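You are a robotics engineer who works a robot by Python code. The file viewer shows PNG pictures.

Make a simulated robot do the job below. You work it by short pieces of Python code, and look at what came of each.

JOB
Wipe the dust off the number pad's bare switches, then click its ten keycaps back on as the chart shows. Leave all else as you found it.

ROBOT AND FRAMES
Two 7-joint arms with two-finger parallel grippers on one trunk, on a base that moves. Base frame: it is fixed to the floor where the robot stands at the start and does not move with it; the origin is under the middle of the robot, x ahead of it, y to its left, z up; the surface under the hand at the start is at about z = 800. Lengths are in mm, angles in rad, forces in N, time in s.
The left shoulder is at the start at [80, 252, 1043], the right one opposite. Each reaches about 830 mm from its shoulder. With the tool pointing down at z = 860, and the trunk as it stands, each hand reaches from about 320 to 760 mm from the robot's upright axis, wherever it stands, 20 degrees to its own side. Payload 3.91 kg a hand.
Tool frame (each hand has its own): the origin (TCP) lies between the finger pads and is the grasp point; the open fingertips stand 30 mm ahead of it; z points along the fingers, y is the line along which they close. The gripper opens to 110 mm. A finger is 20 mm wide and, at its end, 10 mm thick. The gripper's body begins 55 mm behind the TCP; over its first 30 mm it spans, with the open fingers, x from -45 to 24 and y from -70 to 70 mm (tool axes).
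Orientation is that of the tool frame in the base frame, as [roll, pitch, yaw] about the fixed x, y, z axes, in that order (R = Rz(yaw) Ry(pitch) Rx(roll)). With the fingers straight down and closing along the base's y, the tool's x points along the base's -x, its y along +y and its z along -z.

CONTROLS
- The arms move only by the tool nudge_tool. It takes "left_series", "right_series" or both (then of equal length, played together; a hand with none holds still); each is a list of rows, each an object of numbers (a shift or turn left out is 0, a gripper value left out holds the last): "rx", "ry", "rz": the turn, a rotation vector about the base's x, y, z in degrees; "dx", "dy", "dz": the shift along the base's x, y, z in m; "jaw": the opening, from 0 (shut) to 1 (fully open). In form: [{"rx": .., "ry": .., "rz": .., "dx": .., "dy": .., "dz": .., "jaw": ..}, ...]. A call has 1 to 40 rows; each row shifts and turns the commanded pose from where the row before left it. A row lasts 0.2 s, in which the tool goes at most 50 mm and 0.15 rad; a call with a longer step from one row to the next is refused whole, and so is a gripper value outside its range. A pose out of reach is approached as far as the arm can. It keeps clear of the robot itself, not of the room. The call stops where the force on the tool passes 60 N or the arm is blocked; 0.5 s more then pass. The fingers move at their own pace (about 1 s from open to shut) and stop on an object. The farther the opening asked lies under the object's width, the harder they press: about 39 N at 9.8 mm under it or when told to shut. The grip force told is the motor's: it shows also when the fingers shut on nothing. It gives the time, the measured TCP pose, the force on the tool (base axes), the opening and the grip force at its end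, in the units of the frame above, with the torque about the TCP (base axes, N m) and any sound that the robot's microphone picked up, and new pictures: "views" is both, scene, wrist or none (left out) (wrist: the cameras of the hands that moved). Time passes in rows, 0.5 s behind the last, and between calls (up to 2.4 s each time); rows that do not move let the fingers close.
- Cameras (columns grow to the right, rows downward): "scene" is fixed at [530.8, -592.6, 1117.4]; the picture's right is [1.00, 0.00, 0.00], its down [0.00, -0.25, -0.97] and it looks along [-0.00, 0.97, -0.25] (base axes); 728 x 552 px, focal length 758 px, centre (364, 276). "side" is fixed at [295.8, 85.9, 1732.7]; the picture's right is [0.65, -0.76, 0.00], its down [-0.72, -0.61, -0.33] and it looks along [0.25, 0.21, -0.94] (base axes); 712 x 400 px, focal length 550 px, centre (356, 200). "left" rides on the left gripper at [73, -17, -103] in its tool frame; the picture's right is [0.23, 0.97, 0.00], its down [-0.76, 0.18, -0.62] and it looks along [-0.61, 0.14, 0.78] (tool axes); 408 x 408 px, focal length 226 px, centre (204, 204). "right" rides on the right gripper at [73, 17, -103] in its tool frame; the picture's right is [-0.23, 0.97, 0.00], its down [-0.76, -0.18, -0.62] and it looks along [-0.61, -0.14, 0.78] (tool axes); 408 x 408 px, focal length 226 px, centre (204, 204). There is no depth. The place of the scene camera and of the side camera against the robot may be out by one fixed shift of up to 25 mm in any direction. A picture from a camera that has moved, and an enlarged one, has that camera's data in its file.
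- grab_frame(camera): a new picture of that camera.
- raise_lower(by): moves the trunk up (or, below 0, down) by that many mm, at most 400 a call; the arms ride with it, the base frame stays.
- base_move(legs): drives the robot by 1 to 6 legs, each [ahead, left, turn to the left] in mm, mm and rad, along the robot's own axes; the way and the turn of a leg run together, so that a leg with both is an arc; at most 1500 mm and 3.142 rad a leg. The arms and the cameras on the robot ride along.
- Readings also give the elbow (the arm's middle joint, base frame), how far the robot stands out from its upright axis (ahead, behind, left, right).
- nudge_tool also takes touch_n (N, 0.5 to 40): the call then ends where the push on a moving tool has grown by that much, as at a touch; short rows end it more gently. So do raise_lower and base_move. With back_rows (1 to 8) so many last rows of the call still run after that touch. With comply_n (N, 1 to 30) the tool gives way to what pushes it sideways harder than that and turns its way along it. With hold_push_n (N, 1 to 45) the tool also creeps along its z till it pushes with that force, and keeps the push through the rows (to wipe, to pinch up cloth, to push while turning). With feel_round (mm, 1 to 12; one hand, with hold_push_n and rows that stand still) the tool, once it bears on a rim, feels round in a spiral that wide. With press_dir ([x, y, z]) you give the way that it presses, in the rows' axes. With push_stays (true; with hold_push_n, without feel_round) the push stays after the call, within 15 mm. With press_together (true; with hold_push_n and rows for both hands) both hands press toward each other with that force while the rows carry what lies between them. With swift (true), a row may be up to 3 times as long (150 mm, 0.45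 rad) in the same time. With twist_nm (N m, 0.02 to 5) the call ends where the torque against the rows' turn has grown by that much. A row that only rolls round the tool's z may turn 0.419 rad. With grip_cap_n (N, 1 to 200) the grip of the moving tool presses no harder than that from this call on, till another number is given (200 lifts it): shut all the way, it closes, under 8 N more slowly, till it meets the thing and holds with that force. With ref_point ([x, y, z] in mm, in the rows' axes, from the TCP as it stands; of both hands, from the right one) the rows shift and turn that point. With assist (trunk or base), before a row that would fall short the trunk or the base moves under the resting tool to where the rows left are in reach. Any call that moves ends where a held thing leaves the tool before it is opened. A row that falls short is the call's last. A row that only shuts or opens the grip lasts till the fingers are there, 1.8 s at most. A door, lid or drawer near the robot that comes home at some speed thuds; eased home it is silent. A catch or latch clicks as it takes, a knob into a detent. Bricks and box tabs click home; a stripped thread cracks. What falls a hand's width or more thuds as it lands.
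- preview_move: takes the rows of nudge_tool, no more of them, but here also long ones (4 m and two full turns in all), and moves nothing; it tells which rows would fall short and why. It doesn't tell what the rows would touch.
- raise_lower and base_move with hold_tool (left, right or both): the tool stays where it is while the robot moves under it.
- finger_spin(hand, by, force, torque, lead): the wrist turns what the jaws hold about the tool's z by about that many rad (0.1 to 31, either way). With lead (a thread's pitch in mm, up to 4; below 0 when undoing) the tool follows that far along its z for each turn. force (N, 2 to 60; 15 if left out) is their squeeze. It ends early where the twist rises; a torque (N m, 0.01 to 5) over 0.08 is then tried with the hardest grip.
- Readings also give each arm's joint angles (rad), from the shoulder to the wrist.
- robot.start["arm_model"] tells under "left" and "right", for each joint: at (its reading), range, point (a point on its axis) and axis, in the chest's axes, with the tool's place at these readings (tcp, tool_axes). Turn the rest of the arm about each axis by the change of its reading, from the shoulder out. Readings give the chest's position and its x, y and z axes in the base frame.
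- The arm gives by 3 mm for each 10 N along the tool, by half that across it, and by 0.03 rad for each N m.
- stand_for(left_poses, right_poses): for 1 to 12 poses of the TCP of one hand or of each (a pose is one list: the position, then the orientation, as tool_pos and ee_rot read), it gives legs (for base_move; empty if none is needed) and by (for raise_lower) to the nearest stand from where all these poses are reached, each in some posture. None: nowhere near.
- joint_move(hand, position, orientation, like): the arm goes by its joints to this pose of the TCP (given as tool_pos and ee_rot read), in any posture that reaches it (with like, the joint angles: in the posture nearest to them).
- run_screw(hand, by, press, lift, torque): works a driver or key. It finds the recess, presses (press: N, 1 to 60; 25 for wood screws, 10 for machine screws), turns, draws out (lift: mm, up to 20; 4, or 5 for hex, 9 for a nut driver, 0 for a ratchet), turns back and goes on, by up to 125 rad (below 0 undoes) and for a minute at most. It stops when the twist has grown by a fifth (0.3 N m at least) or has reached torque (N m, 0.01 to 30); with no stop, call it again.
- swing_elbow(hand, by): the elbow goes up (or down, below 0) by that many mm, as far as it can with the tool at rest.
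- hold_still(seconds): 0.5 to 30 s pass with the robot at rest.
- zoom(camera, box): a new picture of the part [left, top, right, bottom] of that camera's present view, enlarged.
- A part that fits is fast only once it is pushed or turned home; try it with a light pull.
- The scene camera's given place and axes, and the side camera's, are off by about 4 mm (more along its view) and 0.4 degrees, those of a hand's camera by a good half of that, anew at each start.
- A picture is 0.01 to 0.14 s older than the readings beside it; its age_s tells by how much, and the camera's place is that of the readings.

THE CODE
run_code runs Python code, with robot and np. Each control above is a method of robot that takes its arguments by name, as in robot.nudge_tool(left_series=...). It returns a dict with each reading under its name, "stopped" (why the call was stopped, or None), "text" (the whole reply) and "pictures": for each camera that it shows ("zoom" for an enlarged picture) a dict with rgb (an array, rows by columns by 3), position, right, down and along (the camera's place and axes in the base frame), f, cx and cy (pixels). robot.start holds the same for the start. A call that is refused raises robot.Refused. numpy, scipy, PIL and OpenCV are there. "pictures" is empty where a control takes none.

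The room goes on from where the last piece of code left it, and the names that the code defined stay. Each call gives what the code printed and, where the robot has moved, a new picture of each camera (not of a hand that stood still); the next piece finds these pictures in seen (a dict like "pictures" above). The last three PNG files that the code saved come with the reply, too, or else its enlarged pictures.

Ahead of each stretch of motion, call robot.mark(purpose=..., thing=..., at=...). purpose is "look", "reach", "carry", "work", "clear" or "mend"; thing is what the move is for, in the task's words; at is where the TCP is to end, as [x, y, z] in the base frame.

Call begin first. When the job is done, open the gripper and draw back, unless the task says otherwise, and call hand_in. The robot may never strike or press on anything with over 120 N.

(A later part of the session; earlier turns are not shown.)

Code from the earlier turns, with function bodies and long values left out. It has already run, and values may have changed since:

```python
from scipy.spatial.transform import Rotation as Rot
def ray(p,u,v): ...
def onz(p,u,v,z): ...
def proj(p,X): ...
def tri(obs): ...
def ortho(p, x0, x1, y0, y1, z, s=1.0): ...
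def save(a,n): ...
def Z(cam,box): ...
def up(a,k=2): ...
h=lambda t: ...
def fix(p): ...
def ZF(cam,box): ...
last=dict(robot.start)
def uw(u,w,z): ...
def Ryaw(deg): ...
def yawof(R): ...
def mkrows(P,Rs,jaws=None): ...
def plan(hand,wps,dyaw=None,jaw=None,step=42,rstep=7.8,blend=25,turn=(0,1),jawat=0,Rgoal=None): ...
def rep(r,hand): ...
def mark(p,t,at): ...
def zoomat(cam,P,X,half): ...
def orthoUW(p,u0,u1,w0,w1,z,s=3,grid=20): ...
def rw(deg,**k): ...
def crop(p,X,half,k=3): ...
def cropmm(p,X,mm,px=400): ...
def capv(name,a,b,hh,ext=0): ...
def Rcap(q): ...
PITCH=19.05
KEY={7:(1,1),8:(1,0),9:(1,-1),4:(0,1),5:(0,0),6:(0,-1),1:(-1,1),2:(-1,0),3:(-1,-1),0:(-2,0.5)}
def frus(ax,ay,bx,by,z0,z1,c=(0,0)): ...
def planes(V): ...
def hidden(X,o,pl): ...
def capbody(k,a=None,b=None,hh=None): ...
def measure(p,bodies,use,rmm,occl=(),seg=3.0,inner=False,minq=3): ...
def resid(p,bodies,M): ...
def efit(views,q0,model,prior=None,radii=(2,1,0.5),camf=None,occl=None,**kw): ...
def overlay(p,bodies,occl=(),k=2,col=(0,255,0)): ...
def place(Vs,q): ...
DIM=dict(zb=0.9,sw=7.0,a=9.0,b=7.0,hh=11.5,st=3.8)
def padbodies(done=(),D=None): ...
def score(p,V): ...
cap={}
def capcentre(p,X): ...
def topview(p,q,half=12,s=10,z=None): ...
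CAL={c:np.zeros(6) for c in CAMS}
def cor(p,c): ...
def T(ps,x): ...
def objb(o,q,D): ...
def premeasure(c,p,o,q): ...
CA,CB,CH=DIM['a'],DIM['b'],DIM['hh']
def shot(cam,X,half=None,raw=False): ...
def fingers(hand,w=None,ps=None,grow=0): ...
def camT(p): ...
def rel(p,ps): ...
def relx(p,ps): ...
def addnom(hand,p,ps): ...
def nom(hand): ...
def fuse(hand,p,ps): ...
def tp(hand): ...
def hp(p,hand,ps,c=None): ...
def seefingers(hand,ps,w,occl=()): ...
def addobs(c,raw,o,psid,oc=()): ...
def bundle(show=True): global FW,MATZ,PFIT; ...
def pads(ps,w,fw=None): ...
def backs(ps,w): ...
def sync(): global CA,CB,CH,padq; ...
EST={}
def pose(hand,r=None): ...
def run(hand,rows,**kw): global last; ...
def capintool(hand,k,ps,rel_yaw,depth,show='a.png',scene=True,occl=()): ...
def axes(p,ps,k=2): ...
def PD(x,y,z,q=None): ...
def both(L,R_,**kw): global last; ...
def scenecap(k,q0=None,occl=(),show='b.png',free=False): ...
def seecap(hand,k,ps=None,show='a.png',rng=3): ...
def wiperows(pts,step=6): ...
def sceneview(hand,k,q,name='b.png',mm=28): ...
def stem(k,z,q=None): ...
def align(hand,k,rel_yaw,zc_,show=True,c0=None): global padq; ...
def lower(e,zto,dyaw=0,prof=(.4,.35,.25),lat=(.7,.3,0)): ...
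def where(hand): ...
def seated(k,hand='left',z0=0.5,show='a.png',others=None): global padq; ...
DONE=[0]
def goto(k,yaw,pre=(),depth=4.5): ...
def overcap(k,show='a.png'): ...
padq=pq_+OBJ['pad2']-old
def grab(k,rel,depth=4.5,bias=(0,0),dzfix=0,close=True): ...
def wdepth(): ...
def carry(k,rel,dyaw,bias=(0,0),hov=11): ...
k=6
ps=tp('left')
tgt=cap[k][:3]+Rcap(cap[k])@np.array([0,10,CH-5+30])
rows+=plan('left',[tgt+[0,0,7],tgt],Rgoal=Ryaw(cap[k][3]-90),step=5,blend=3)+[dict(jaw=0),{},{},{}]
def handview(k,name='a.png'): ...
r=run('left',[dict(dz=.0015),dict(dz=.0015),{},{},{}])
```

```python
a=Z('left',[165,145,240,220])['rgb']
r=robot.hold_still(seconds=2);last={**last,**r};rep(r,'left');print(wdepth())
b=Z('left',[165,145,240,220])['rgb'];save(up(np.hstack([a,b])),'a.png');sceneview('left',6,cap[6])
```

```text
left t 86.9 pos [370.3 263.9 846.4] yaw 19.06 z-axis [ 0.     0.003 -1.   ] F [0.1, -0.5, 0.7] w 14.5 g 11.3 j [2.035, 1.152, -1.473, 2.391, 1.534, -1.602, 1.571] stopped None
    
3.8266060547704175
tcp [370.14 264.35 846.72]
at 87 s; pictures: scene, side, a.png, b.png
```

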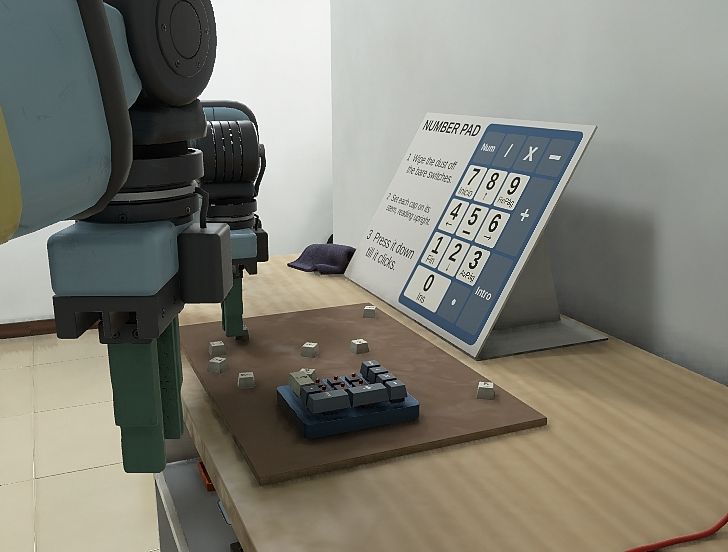

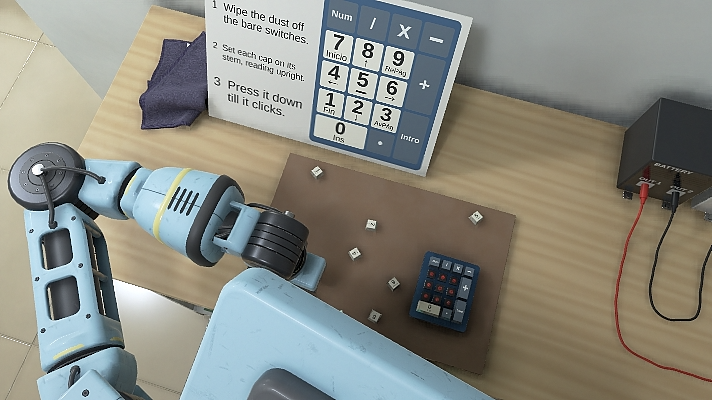

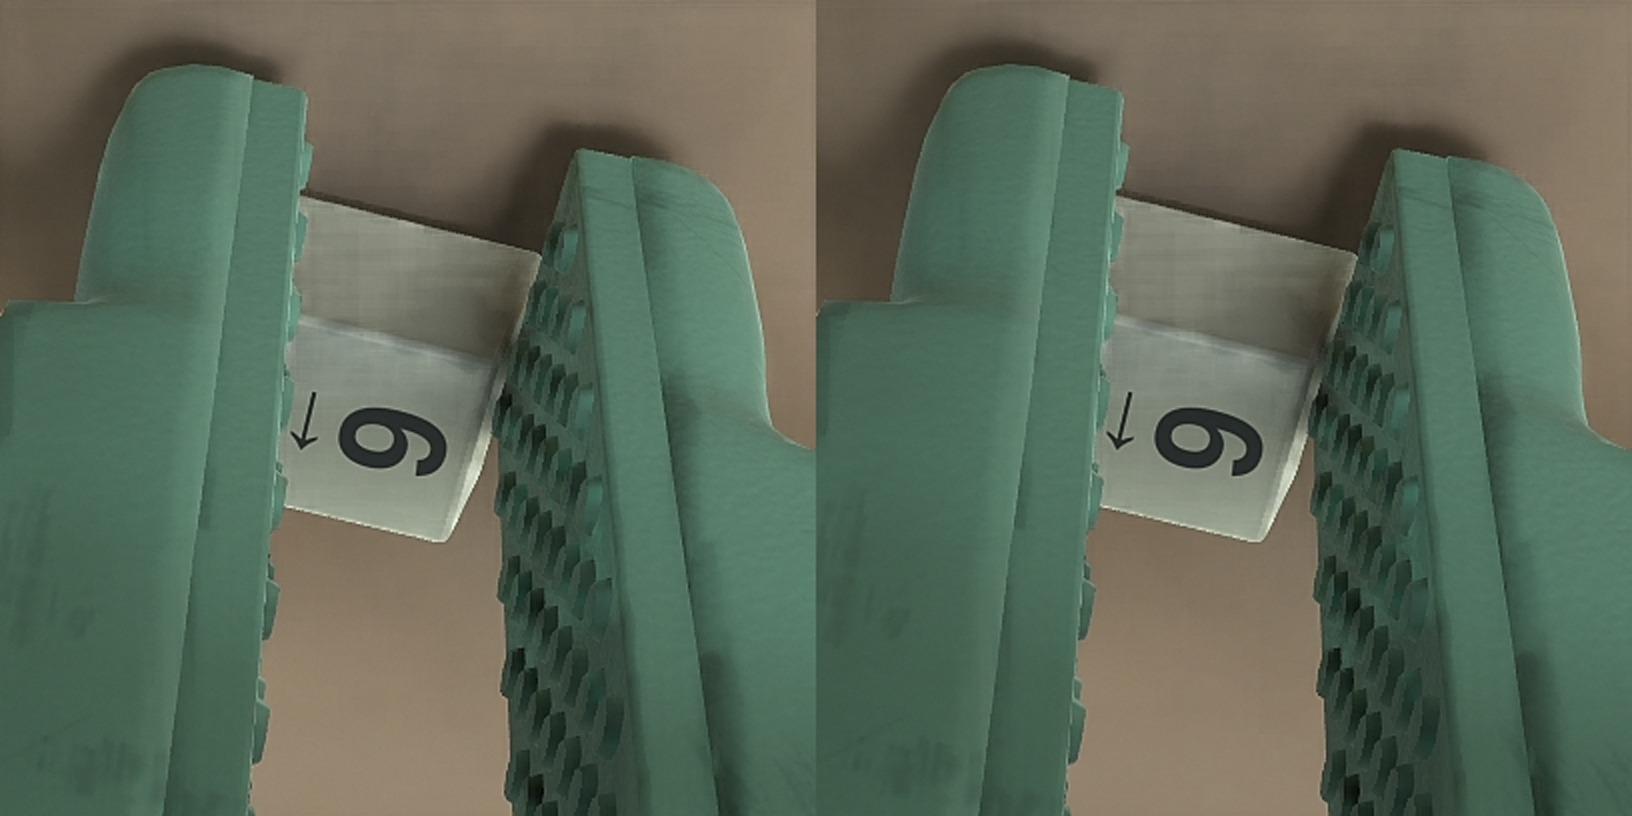

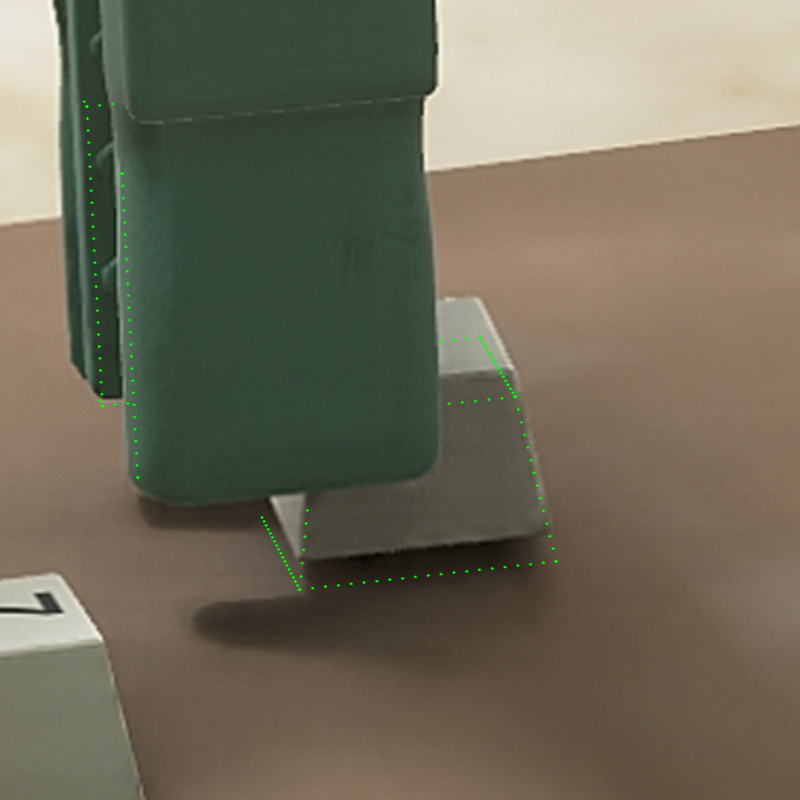

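```python
def carry(k,rel,dyaw,bias=(0,0),hov=12):
    global HELD
    d=wdepth()+0.4;zc_=30+CH-d;p0=tp('left');EST['left']=p0;p0=p0[0]
    tgt=stem(k,padq[2]+DIM['zb']+hov+zc_)+Rcap(padq)@np.array([bias[0],bias[1],0])
    mark('carry','keycap %d'%k,tgt-[0,0,hov-1.4])
    v=np.r_[p0[:2]-tgt[:2],0];L=np.linalg.norm(v);v/=L
    mid=[np.r_[p0[:2],834+zc_],tgt+v*75+[0,0,10]] if L>130 else [np.r_[p0[:2],tgt[2]+10]]
    rows=plan('left',mid+[tgt+[0,0,12],tgt],dyaw=dyaw,blend=15,turn=(.05,.93),step=28,rstep=8.3)
    pv=robot.preview_move(left_series=rows)['text']
    if pv.strip()!='every row is in reach': print('NOT RUN',pv);return
    r=run('left',rows)
    HELD=dict(k=k,t=Ryaw(-rel).T@np.array([-bias[0],-bias[1],0])+[0,0,zc_],R=Ryaw(-rel).T)
    if not r['stopped']: return align()
def toq(c,R):
    y=np.degrees(np.arctan2(R[1,0]-R[0,1],R[0,0]+R[1,1]));t=Rot.from_matrix(Rot.from_euler('z',-y,degrees=True).as_matrix()@R).as_rotvec(degrees=True)
    return np.r_[c,y,t[:2]]
def align(show=True,hand='left',radii=(2,1.2,.7,.45)):
    """fit tool, held cap and pad together"""
    global padq
    k=HELD['k'];ps=tp(hand);w=last[hand+'_gripper_width'];c=T(ps,HELD['t']);qc=toq(c,ps[1]@HELD['R'])
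    raws=[shot(hand,c+[0,0,6],36,raw=True),shot(hand,PD(5,-8,833),95,raw=True),shot('scene',(PD(5,-10,838)+c)/2,60,raw=True)]
    q0=np.r_[0,0,0,0,0,0,qc[3:],0,0,0]
    tool=lambda x:(ps[0]+x[:3],ps[1]);cq=lambda x:np.r_[c+x[:3]+x[3:6],x[6:9]];pq=lambda x:padq+[x[9],x[10],0,x[11],0,0]
    PB,n_=padbodies(DONE);keys=list(KEY);usec=list(range(7))+[7+keys.index(d) for d in DONE]
    def model(x,i):
        B=place(PB,pq(x))+place([capbody(k)],cq(x));m=len(B)-1
        B+=fingers(hand,w+0.8,tool(x),grow=0.4)
        return B,([m,m]+usec if i!=1 else list(range(n_)))
    camf=lambda x,i:hp(raws[i],hand,tool(x)) if i<2 else cor(raws[i],CAL['scene'])
    pr=np.array([.2,.2,.2,.05,.05,.1,.02,.02,.02,.1,.1,.2])
    x,st,Ms=efit(raws,q0,model,prior=pr,radii=radii,camf=camf,seg=2.0)
    padq=pq(x);C=cq(x);tl=tool(x);EST[hand]=tl;x[9:]=0
    HELD.update(t=tl[1].T@(C[:3]-tl[0]),R=tl[1].T@Rcap(C))
    e=Rcap(padq).T@(C[:3]-stem(k,padq[2]+DIM['zb']))
    cs=[]
    for i in(0,2):
        M=[m for m in Ms[i] if m[0]==len(PB)];rr=np.abs(resid(camf(x,i),model(x,i)[0],M));cs.append((len(M)//2,np.round(np.percentile(rr,[50,80]),2).tolist() if len(M) else None))
    print('fit',st,'cap edges',cs,'tool shift',x[:3].round(2),'pad',padq[:4].round(2),'\n cap in tool',HELD['t'].round(2),'tilt',C[4:].round(2),'| off seat (up,left,z)',e.round(2),'yaw off %.2f'%((C[3]-padq[3]+180)%360-180))
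    if show:
        ims=[]
        for i in (0,2):
            B,_=model(x,i);p=camf(x,i)
            if i==2: p=cropmm(p,C[:3],30,408)
            ims.append(overlay(p,B[:-5],B[-5:])[:814,:814])
        save(np.hstack(ims),show if isinstance(show,str) else 'a.png')
    return C,e
C,e=carry(6,90,padq[3]-90-yawof(pose('left')[1]),bias=(0,9.7))
```

```text
left t 90.1 pos [515.7  57.7 878.6] yaw -66.61 z-axis [-0.003  0.003 -1.   ] F [0.1, -0.4, 0.0] w 14.5 g 11.6 j [2.121, 0.361, -1.466, 1.651, 1.553, -1.67, 0.124] stopped None
    left joints allow a turn about the tool's z of: [2.967, -2.793]
fit [(29, 0.022), (261, 0.08), (237, 0.03)] cap edges [(12, [0.01, 0.03]), (25, [0.02, 0.05])] tool shift [-0.77 -0.02 -1.13] pad [511.5   66.66 828.25  23.25] 
 cap in tool [-10.02   0.27  36.75] tilt [-0.49 -4.21] | off seat (up,left,z) [-0.3  -1.16 12.4 ] yaw off -0.10
at 90 s; pictures: scene, left, side, a.png
```

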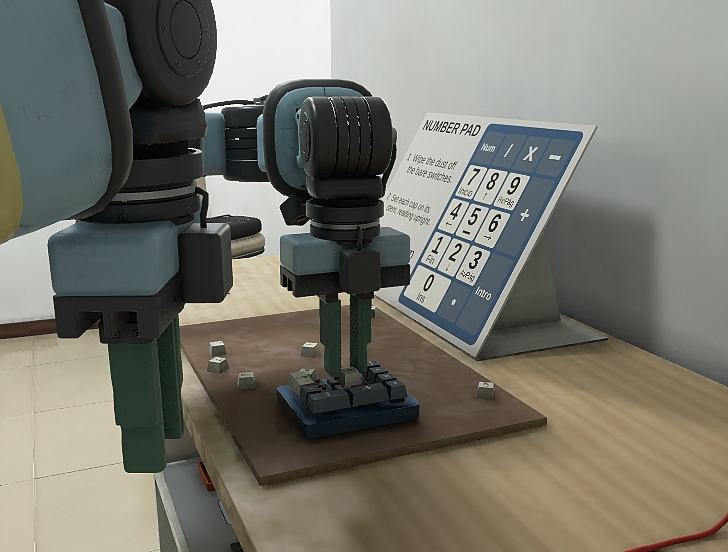

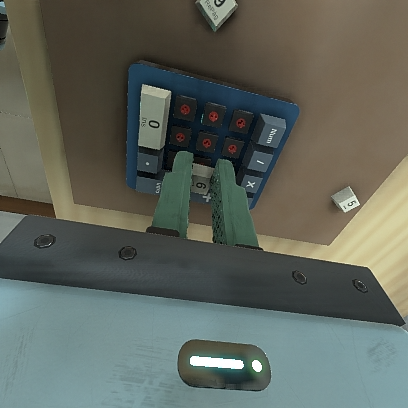

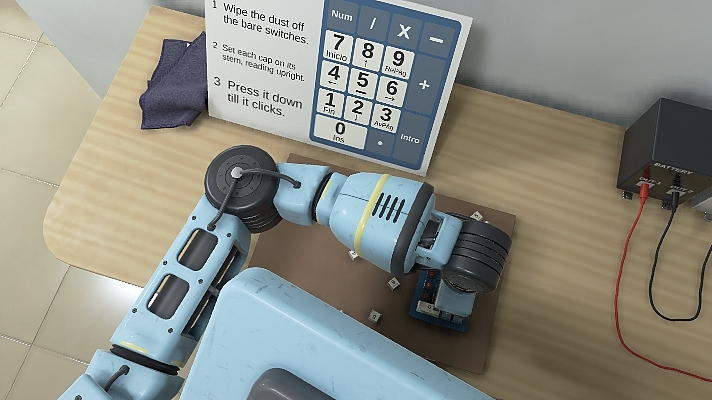

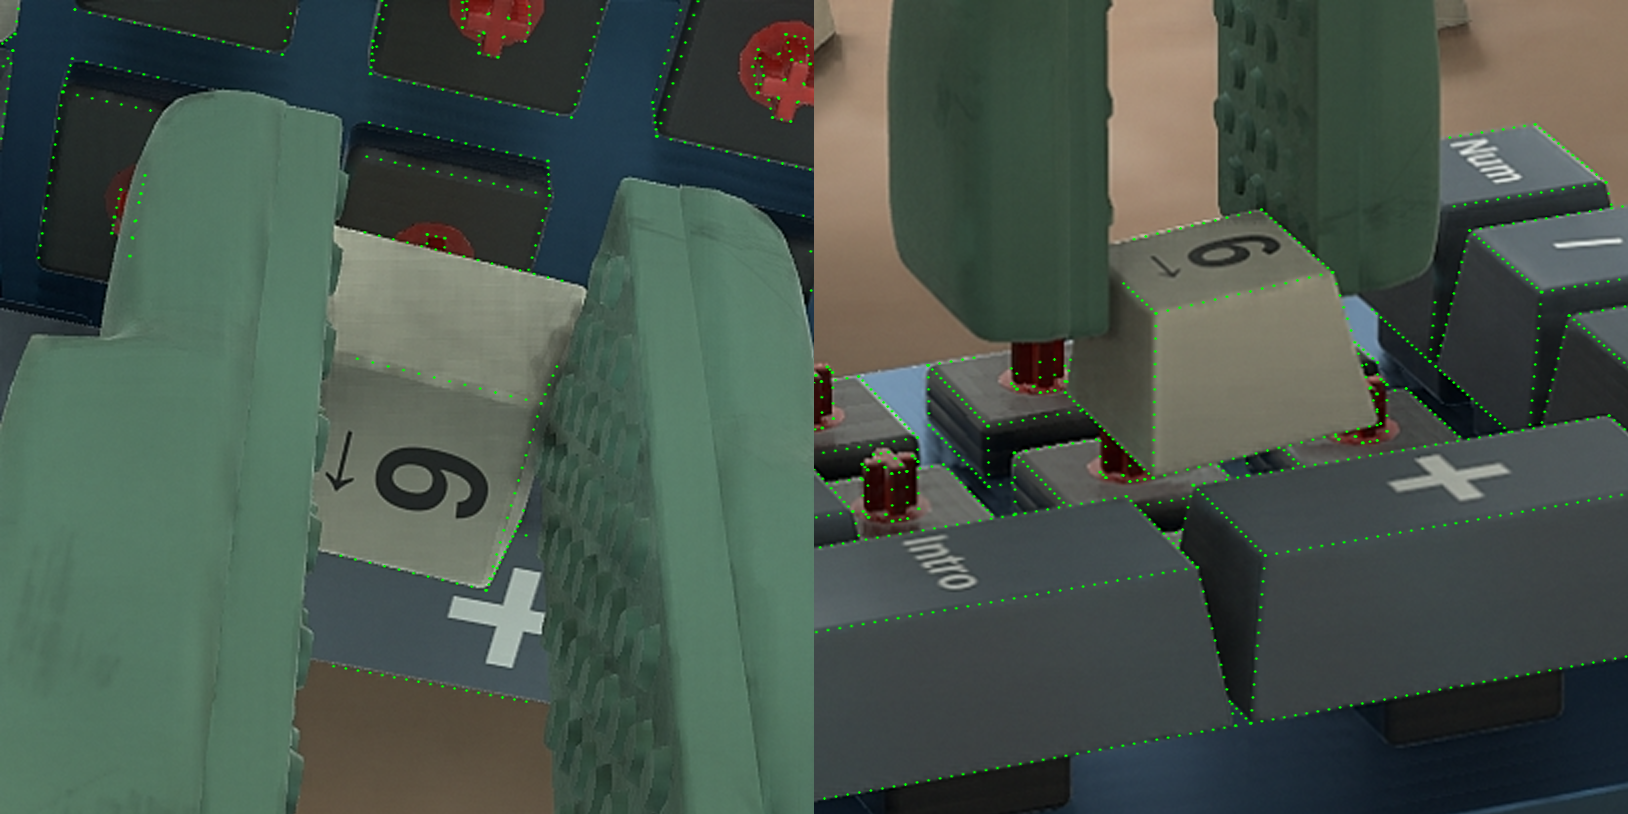

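```python
def steer(zto,lat=(.6,1,1),ver=(.35,.7,1),gain=1.0,dead=0.0):
    p0,Rt=EST['left'];k=HELD['k'];c0=T((p0,Rt),HELD['t']);c1=stem(k,padq[2]+DIM['zb']+zto)
    rv=Rot.from_matrix(Rcap(padq)@HELD['R'].T@Rt.T).as_rotvec()*gain
    if np.degrees(np.linalg.norm(rv))<dead: rv*=0
    P=[p0];Rs=[Rt]
    for a,b in zip(lat,ver):
        R=Rot.from_rotvec(rv*a).as_matrix()@Rt;c=c0+(c1-c0)*[a,a,b];P.append(c-R@HELD['t']);Rs.append(R)
    return mkrows(P,Rs)
r=run('left',steer(5));C,e=align()
```

```text
left t 91.1 pos [517.   59.  871.4] yaw -66.70 z-axis [-0.068 -0.022 -0.997] F [-0.3, 0.1, 1.1] w 14.5 g 11.6 j [2.094, 0.363, -1.454, 1.604, 1.593, -1.672, 0.079] stopped None
    left joints allow a turn about the tool's z of: [2.967, -2.967]
fit [(30, 0.02), (247, 0.073), (209, 0.033)] cap edges [(12, [0.01, 0.02]), (13, [0.02, 0.04])] tool shift [ 0.89  0.3  -0.56] pad [511.53  66.66 828.25  23.21] 
 cap in tool [-10.04   0.3   36.81] tilt [-0.   -0.04] | off seat (up,left,z) [-0.01  0.52  5.66] yaw off -0.14
at 91 s; pictures: scene, left, side, a.png
```

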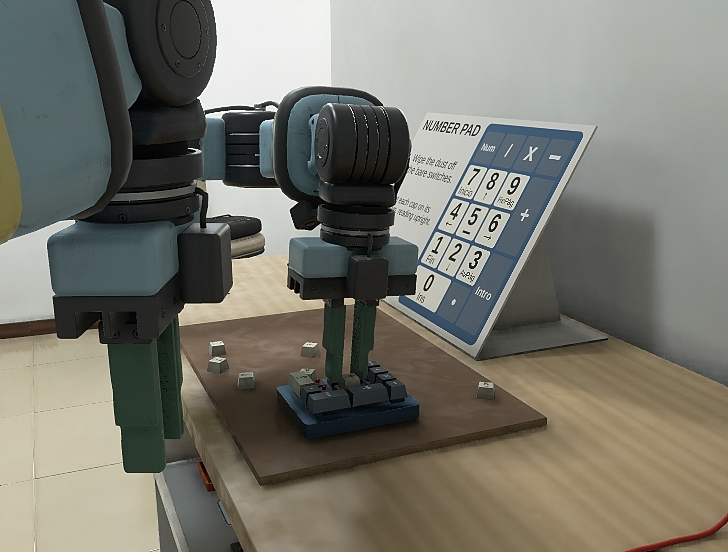

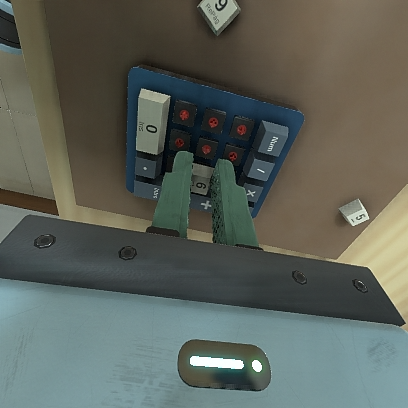

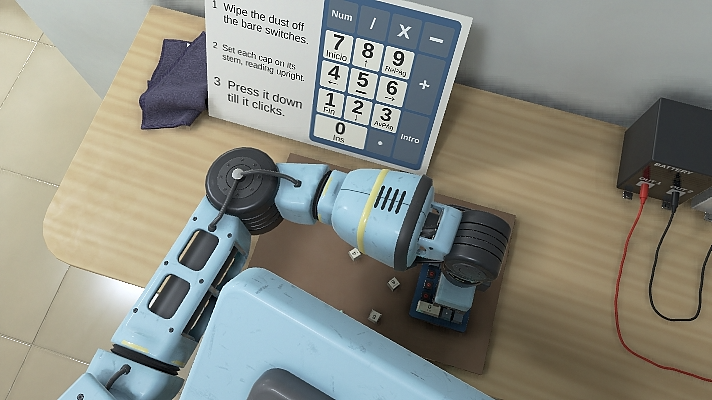

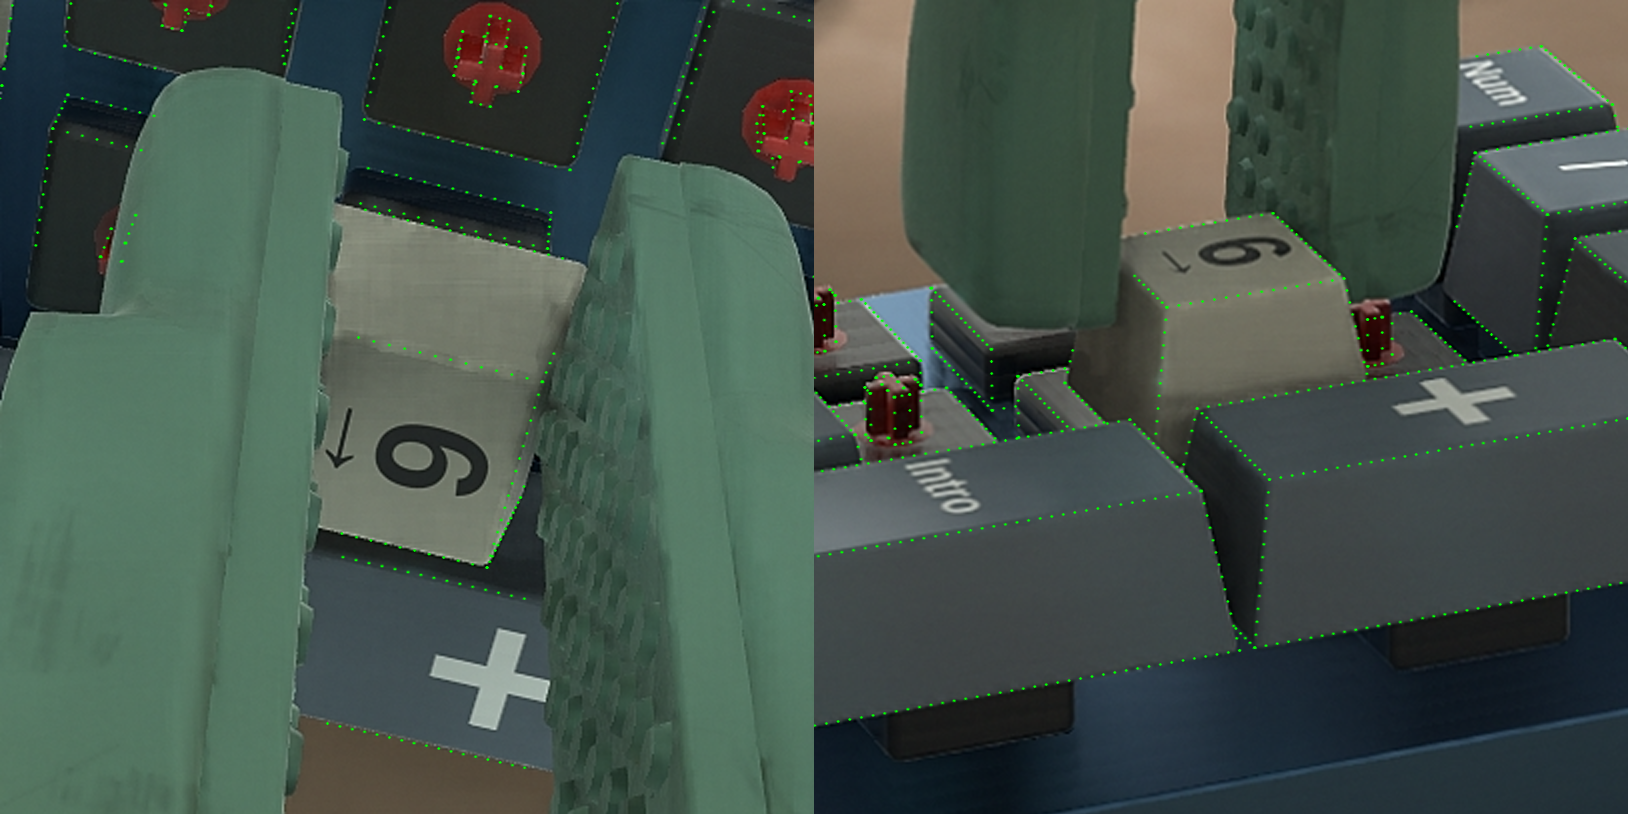

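```python
r=run('left',steer(1.6,lat=(.8,1,1,1),ver=(.25,.5,.75,1),dead=1),touch_n=3);C,e=align(show='b.png')
def press_held(k,e,extra=7.2):
    mark('work','keycap %d'%k,pose('left')[0]-[0,0,e[2]])
    d=e[2]+extra;r=run('left',[dict(dz=-d/6000)]*6,touch_n=18);where('left');return r
if np.hypot(e[0],e[1])<.5 and e[2]<2.8:
    r=press_held(6,e);C,e=align()
```

```text
left t 92.3 pos [516.6  59.6 868.3] yaw -66.70 z-axis [-0.068 -0.022 -0.997] F [0.6, 0.6, 0.4] w 14.5 g 11.8 j [2.087, 0.363, -1.456, 1.602, 1.587, -1.667, 0.077] stopped None
    left joints allow a turn about the tool's z of: [2.967, -2.967]
fit [(30, 0.034), (244, 0.065), (197, 0.034)] cap edges [(12, [0.02, 0.05]), (10, [0.02, 0.03])] tool shift [ 0.66 -0.12 -0.74] pad [511.51  66.69 828.25  23.21] 
 cap in tool [-10.04   0.21  36.79] tilt [ 0.09 -0.25] | off seat (up,left,z) [0.25 0.21 1.33] yaw off 0.61
left t 93.8 pos [516.5  59.  865.7] yaw -66.72 z-axis [-0.069 -0.029 -0.997] F [-1.6, 1.3, 13.6] w 14.6 g 11.9 j [2.08, 0.363, -1.454, 1.599, 1.585, -1.663, 0.072] stopped None
    left joints allow a turn about the tool's z of: [2.967, -2.967] | heard: snap
F [-1.6  1.3 13.6] torque [-0.04, 0.01, 0.04] bears at (up,left) 0.3 -6.6
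fit [(26, 0.025), (242, 0.062), (193, 0.035)] cap edges [(12, [0.02, 0.03]), (9, [0.01, 0.03])] tool shift [ 0.21  0.64 -0.68] pad [511.53  66.64 828.25  23.19] 
 cap in tool [-10.02   0.16  36.53] tilt [-0.36  0.36] | off seat (up,left,z) [-0.03  0.02  0.08] yaw off 0.49
at 94 s; pictures: scene, left, side, b.png, a.png
```

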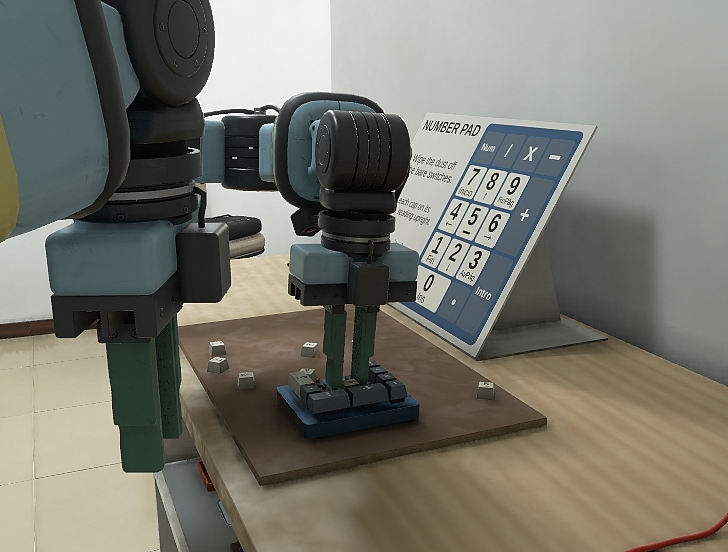

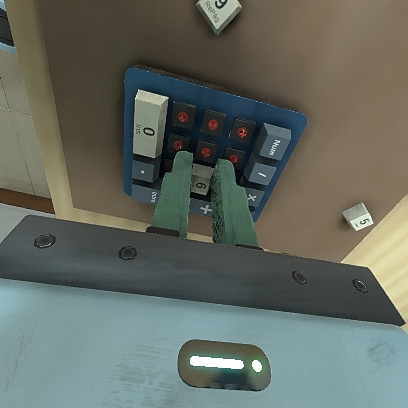

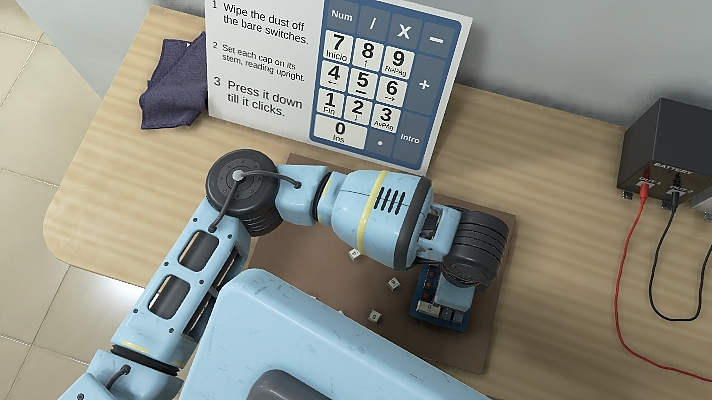

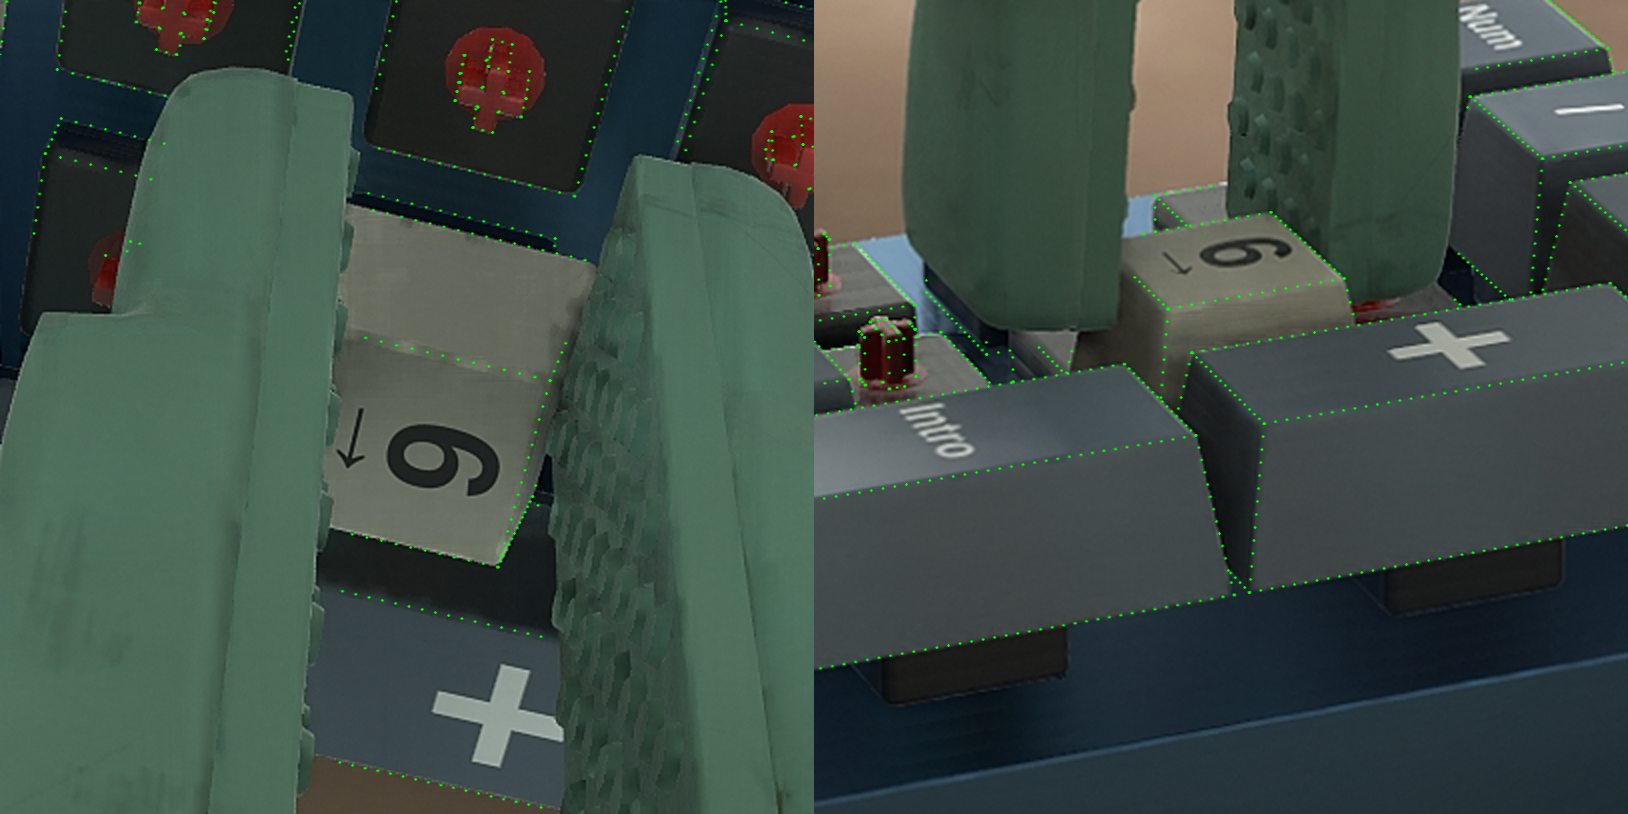

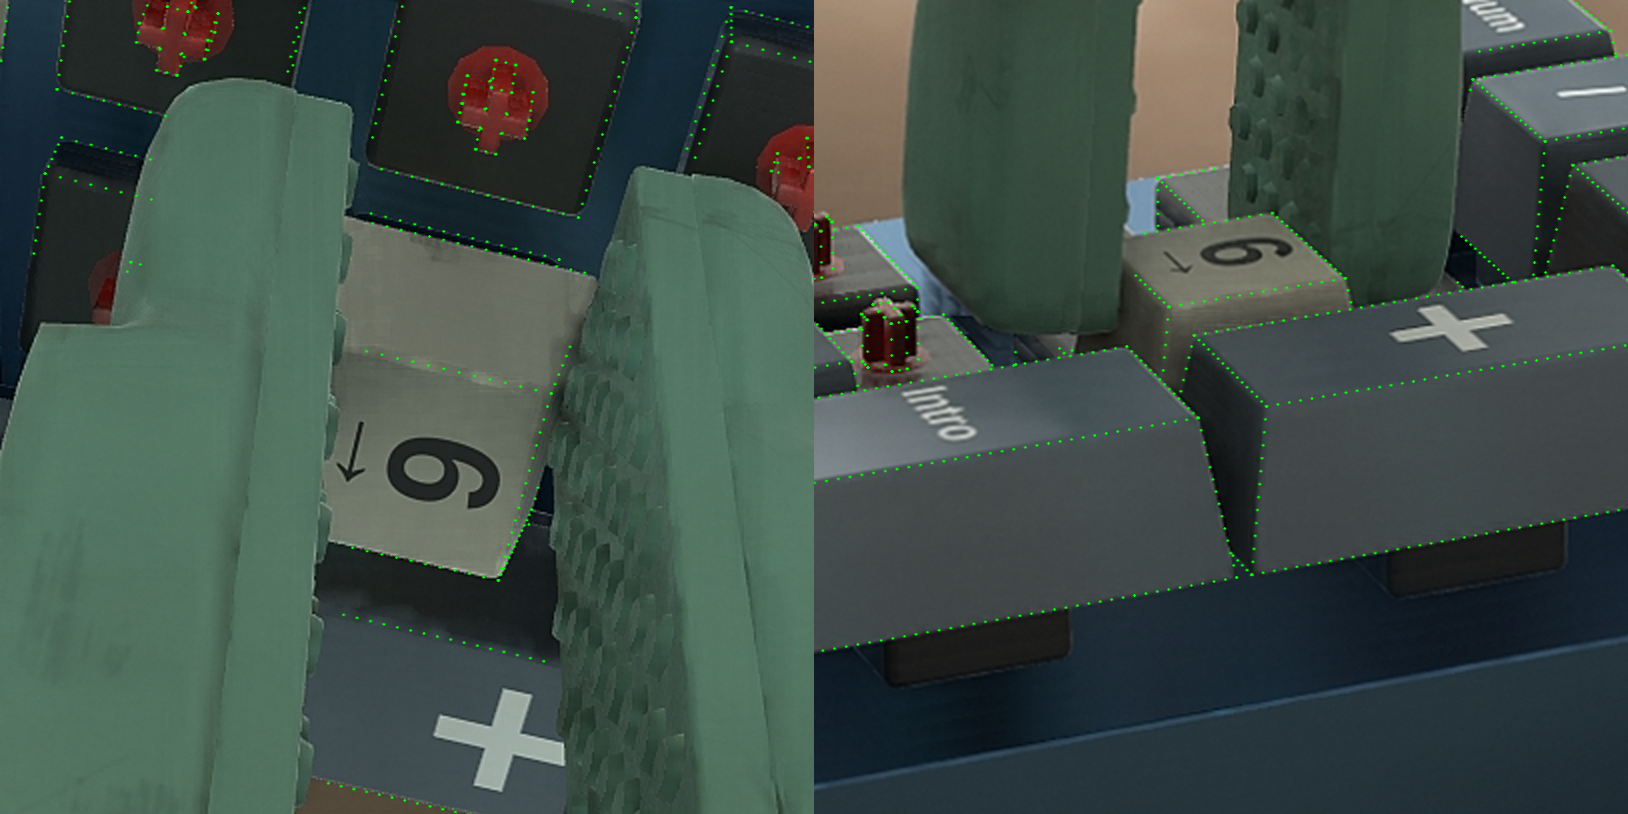

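```python
def pulltest():
    d=last['left_ft_force'][2]*0.53+0.9
    r=run('left',[dict(dz=d*.6/1000),dict(dz=d*.4/1000),{}]);
    # pad free to lift and tilt: does the cap stay seated on it?
    k=HELD['k'];p=shot('scene',PD(0,-8,836));dn=DONE+[k];PB,n_=padbodies(dn);ik=7+list(KEY).index(k)
    def model(x,i):
        B=list(PB);B[ik]=B[ik]+[0,0,x[5]];return place(B,padq+[x[0],0,x[1],x[2],x[3],x[4]]),list(range(7))+[7+list(KEY).index(d_) for d_ in dn]
    x,st,Ms=efit([p],np.zeros(6),model,radii=(1.5,.8,.45),occl=[fingers('left',ps=tp('left'),grow=1)],seg=2)
    lift=x[1]+np.radians(x[3])*KEY[k][1]*PITCH-np.radians(x[4])*KEY[k][0]*PITCH
    print('pull: pad rose %.2f at the key, cap rose %.2f off the pad'%(lift,x[5]),sum(m[0]==ik for m in Ms[0]));return lift,x[5]
def goto(k,rel,bias,pre=(),depth=4.5,dyaw=None):
    p0=pose('left')[0];mark('clear','keycap %d'%DONE[-1],p0+[0,0,25])
    tgt=cap[k][:3]+Rcap(cap[k])@np.array([bias[0],bias[1],CH+30+7])
    if dyaw is None: dyaw=(cap[k][3]-rel+200)%360-200-((yawof(pose('left')[1])+200)%360-200)
    rows=plan('left',[[p0[0],p0[1],896],[tgt[0],tgt[1],894],tgt],dyaw=dyaw,jaw=25,jawat=.2,blend=20,turn=(.06,.88),step=36,rstep=8.3)
    pv=robot.preview_move(left_series=rows)['text']
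    if pv.strip()!='every row is in reach': print('NOT RUN',pv);return
    if pre:
        r=run('left',list(pre))
        if r['stopped']: return r
    mark('reach','keycap %d'%k,tgt-[0,0,7+depth])
    return run('left',rows)
lift,rise=pulltest()
if rise<0.5:
    DONE.append(6);r=goto(5,90,(0,10.5),[dict(dz=-max(lift,0)/1000,jaw=20/110),{}]);overcap(5)
```

```text
left t 94.4 pos [516.7  58.8 865.8] yaw -66.69 z-axis [-0.076 -0.023 -0.997] F [0.0, -0.2, -2.2] w 14.6 g 10.9 j [2.082, 0.361, -1.452, 1.597, 1.588, -1.67, 0.073] stopped None
    left joints allow a turn about the tool's z of: [2.967, -2.967]
pull: pad rose 0.04 at the key, cap rose 0.12 off the pad 5
left t 95.2 pos [517.1  59.1 865.8] yaw -66.69 z-axis [-0.076 -0.023 -0.997] F [-0.1, -0.3, 0.5] w 19.8 g 0.1 j [2.084, 0.361, -1.452, 1.597, 1.59, -1.67, 0.073] stopped None
    left joints allow a turn about the tool's z of: [2.967, -2.967]
left t 97.7 pos [644.6  95.6 857.5] yaw -10.41 z-axis [-0.002  0.004 -1.   ] F [-1.5, -0.3, 0.2] w 25.0 g 0.1 j [2.114, 0.218, -1.494, 1.028, 1.503, -1.618, 0.623] stopped None
    left joints allow a turn about the tool's z of: [3.491, -2.269]
cap 5 [653.74  93.26  79.56] moved by [ 0.05 -0.27  0.02] [(30, 0.033)]
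fit [(25, 0.03), (21, 0.048)] tool shift [0.67 0.13 0.12] tips from cap top (cap axes) [ 0.37 10.31  8.19]
at 98 s; pictures: scene, left, side, a.png
```

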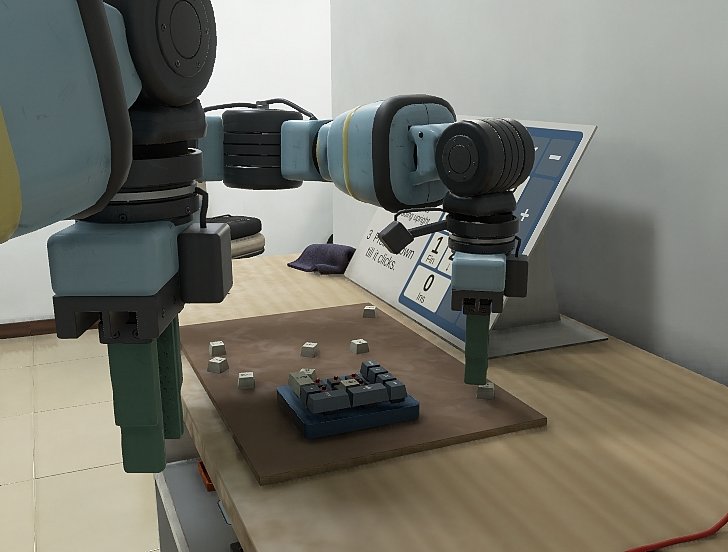

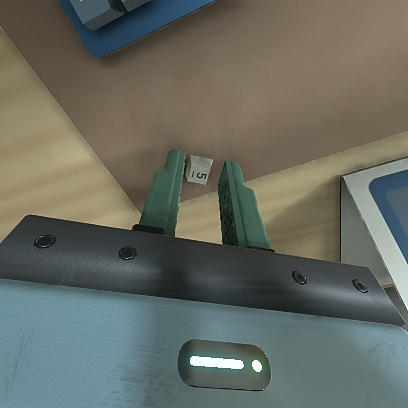

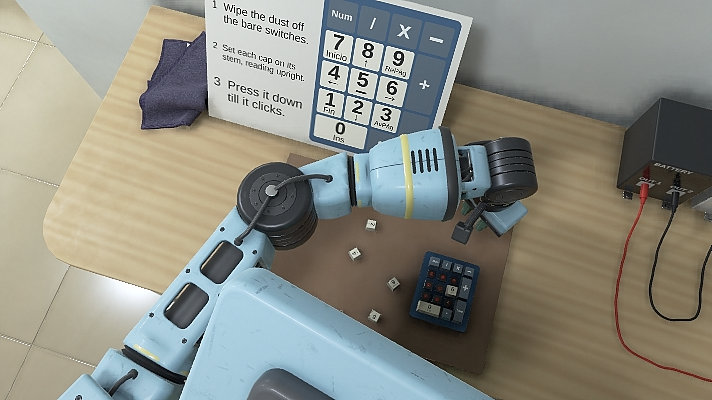

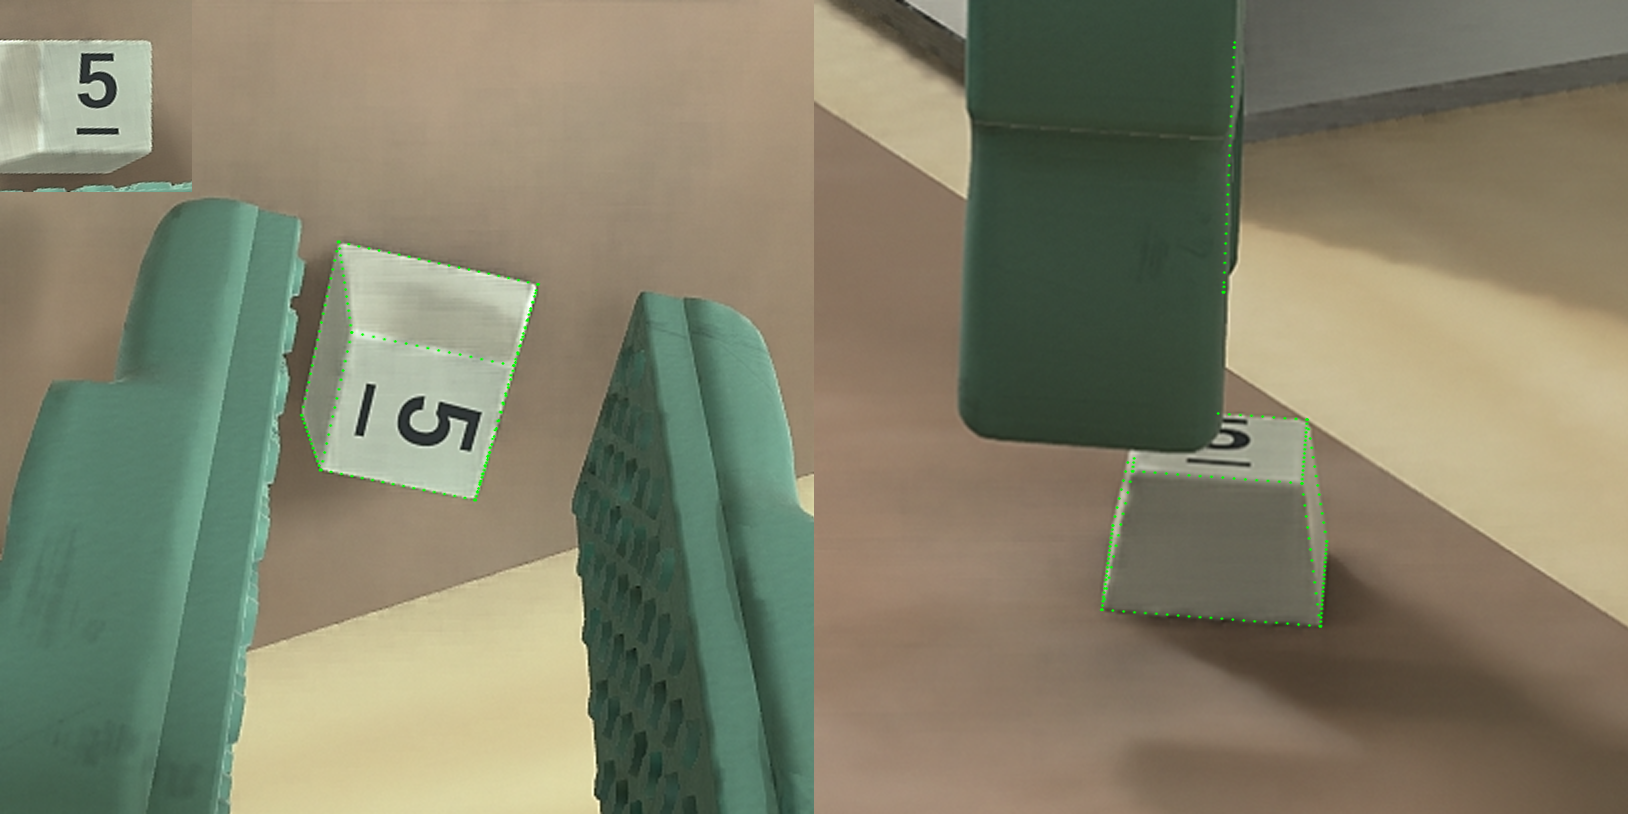

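```python
def grab(k,rel,depth=5,bias=(0,11),dzfix=0,force=12):
    tgt=cap[k][:3]+Rcap(cap[k])@np.array([bias[0],bias[1],CH-depth+30+dzfix])
    rows=plan('left',[tgt],Rgoal=Ryaw(cap[k][3]-rel),step=6)
    r=run('left',rows+[dict(jaw=0)],grip_cap_n=force);print('depth by width %.1f'%wdepth())
    mark('carry','keycap %d'%k,stem(k,868)+Rcap(padq)@np.array([bias[0],bias[1],0]))
    r=run('left',[dict(dz=.002),dict(dz=.003)]);print('depth by width %.1f'%wdepth())
    ps=tp('left');a=up(Z('left',[165,135,245,215])['rgb']);p=shot('scene',cap[k][:3]+[0,0,12])
    b=overlay(cropmm(p,cap[k][:3]+[0,0,12],28,408),place([capbody(k)],cap[k]),backs(ps,15));save(np.hstack([a[:814,:814],b[:814,:814]]),'g.png')
    return r
r=grab(5,90)
```

```text
left t 99.9 pos [644.2  95.  845.8] yaw -10.52 z-axis [ 0.007 -0.004 -1.   ] F [-1.0, 0.8, 2.1] w 14.5 g 9.9 j [2.091, 0.232, -1.492, 1.049, 1.485, -1.59, 0.632] stopped None
    left joints allow a turn about the tool's z of: [3.491, -2.269]
depth by width 3.6
left t 101.0 pos [644.1  95.3 850.6] yaw -10.46 z-axis [-0.001 -0.005 -1.   ] F [0.3, -1.5, 0.5] w 0.0 g 4.9 j [2.096, 0.225, -1.487, 1.038, 1.494, -1.606, 0.625] stopped stopped in row 2 (left hand): the held thing left the tool; the commanded pose is now the measured one
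    left joints allow a turn about the tool's z of: [3.491, -2.443] | stopped in row 2 (left hand): the held thing left the tool; the commanded pose is now the measured one
depth by width -39.1
at 101 s; pictures: scene, left, side, g.png
```

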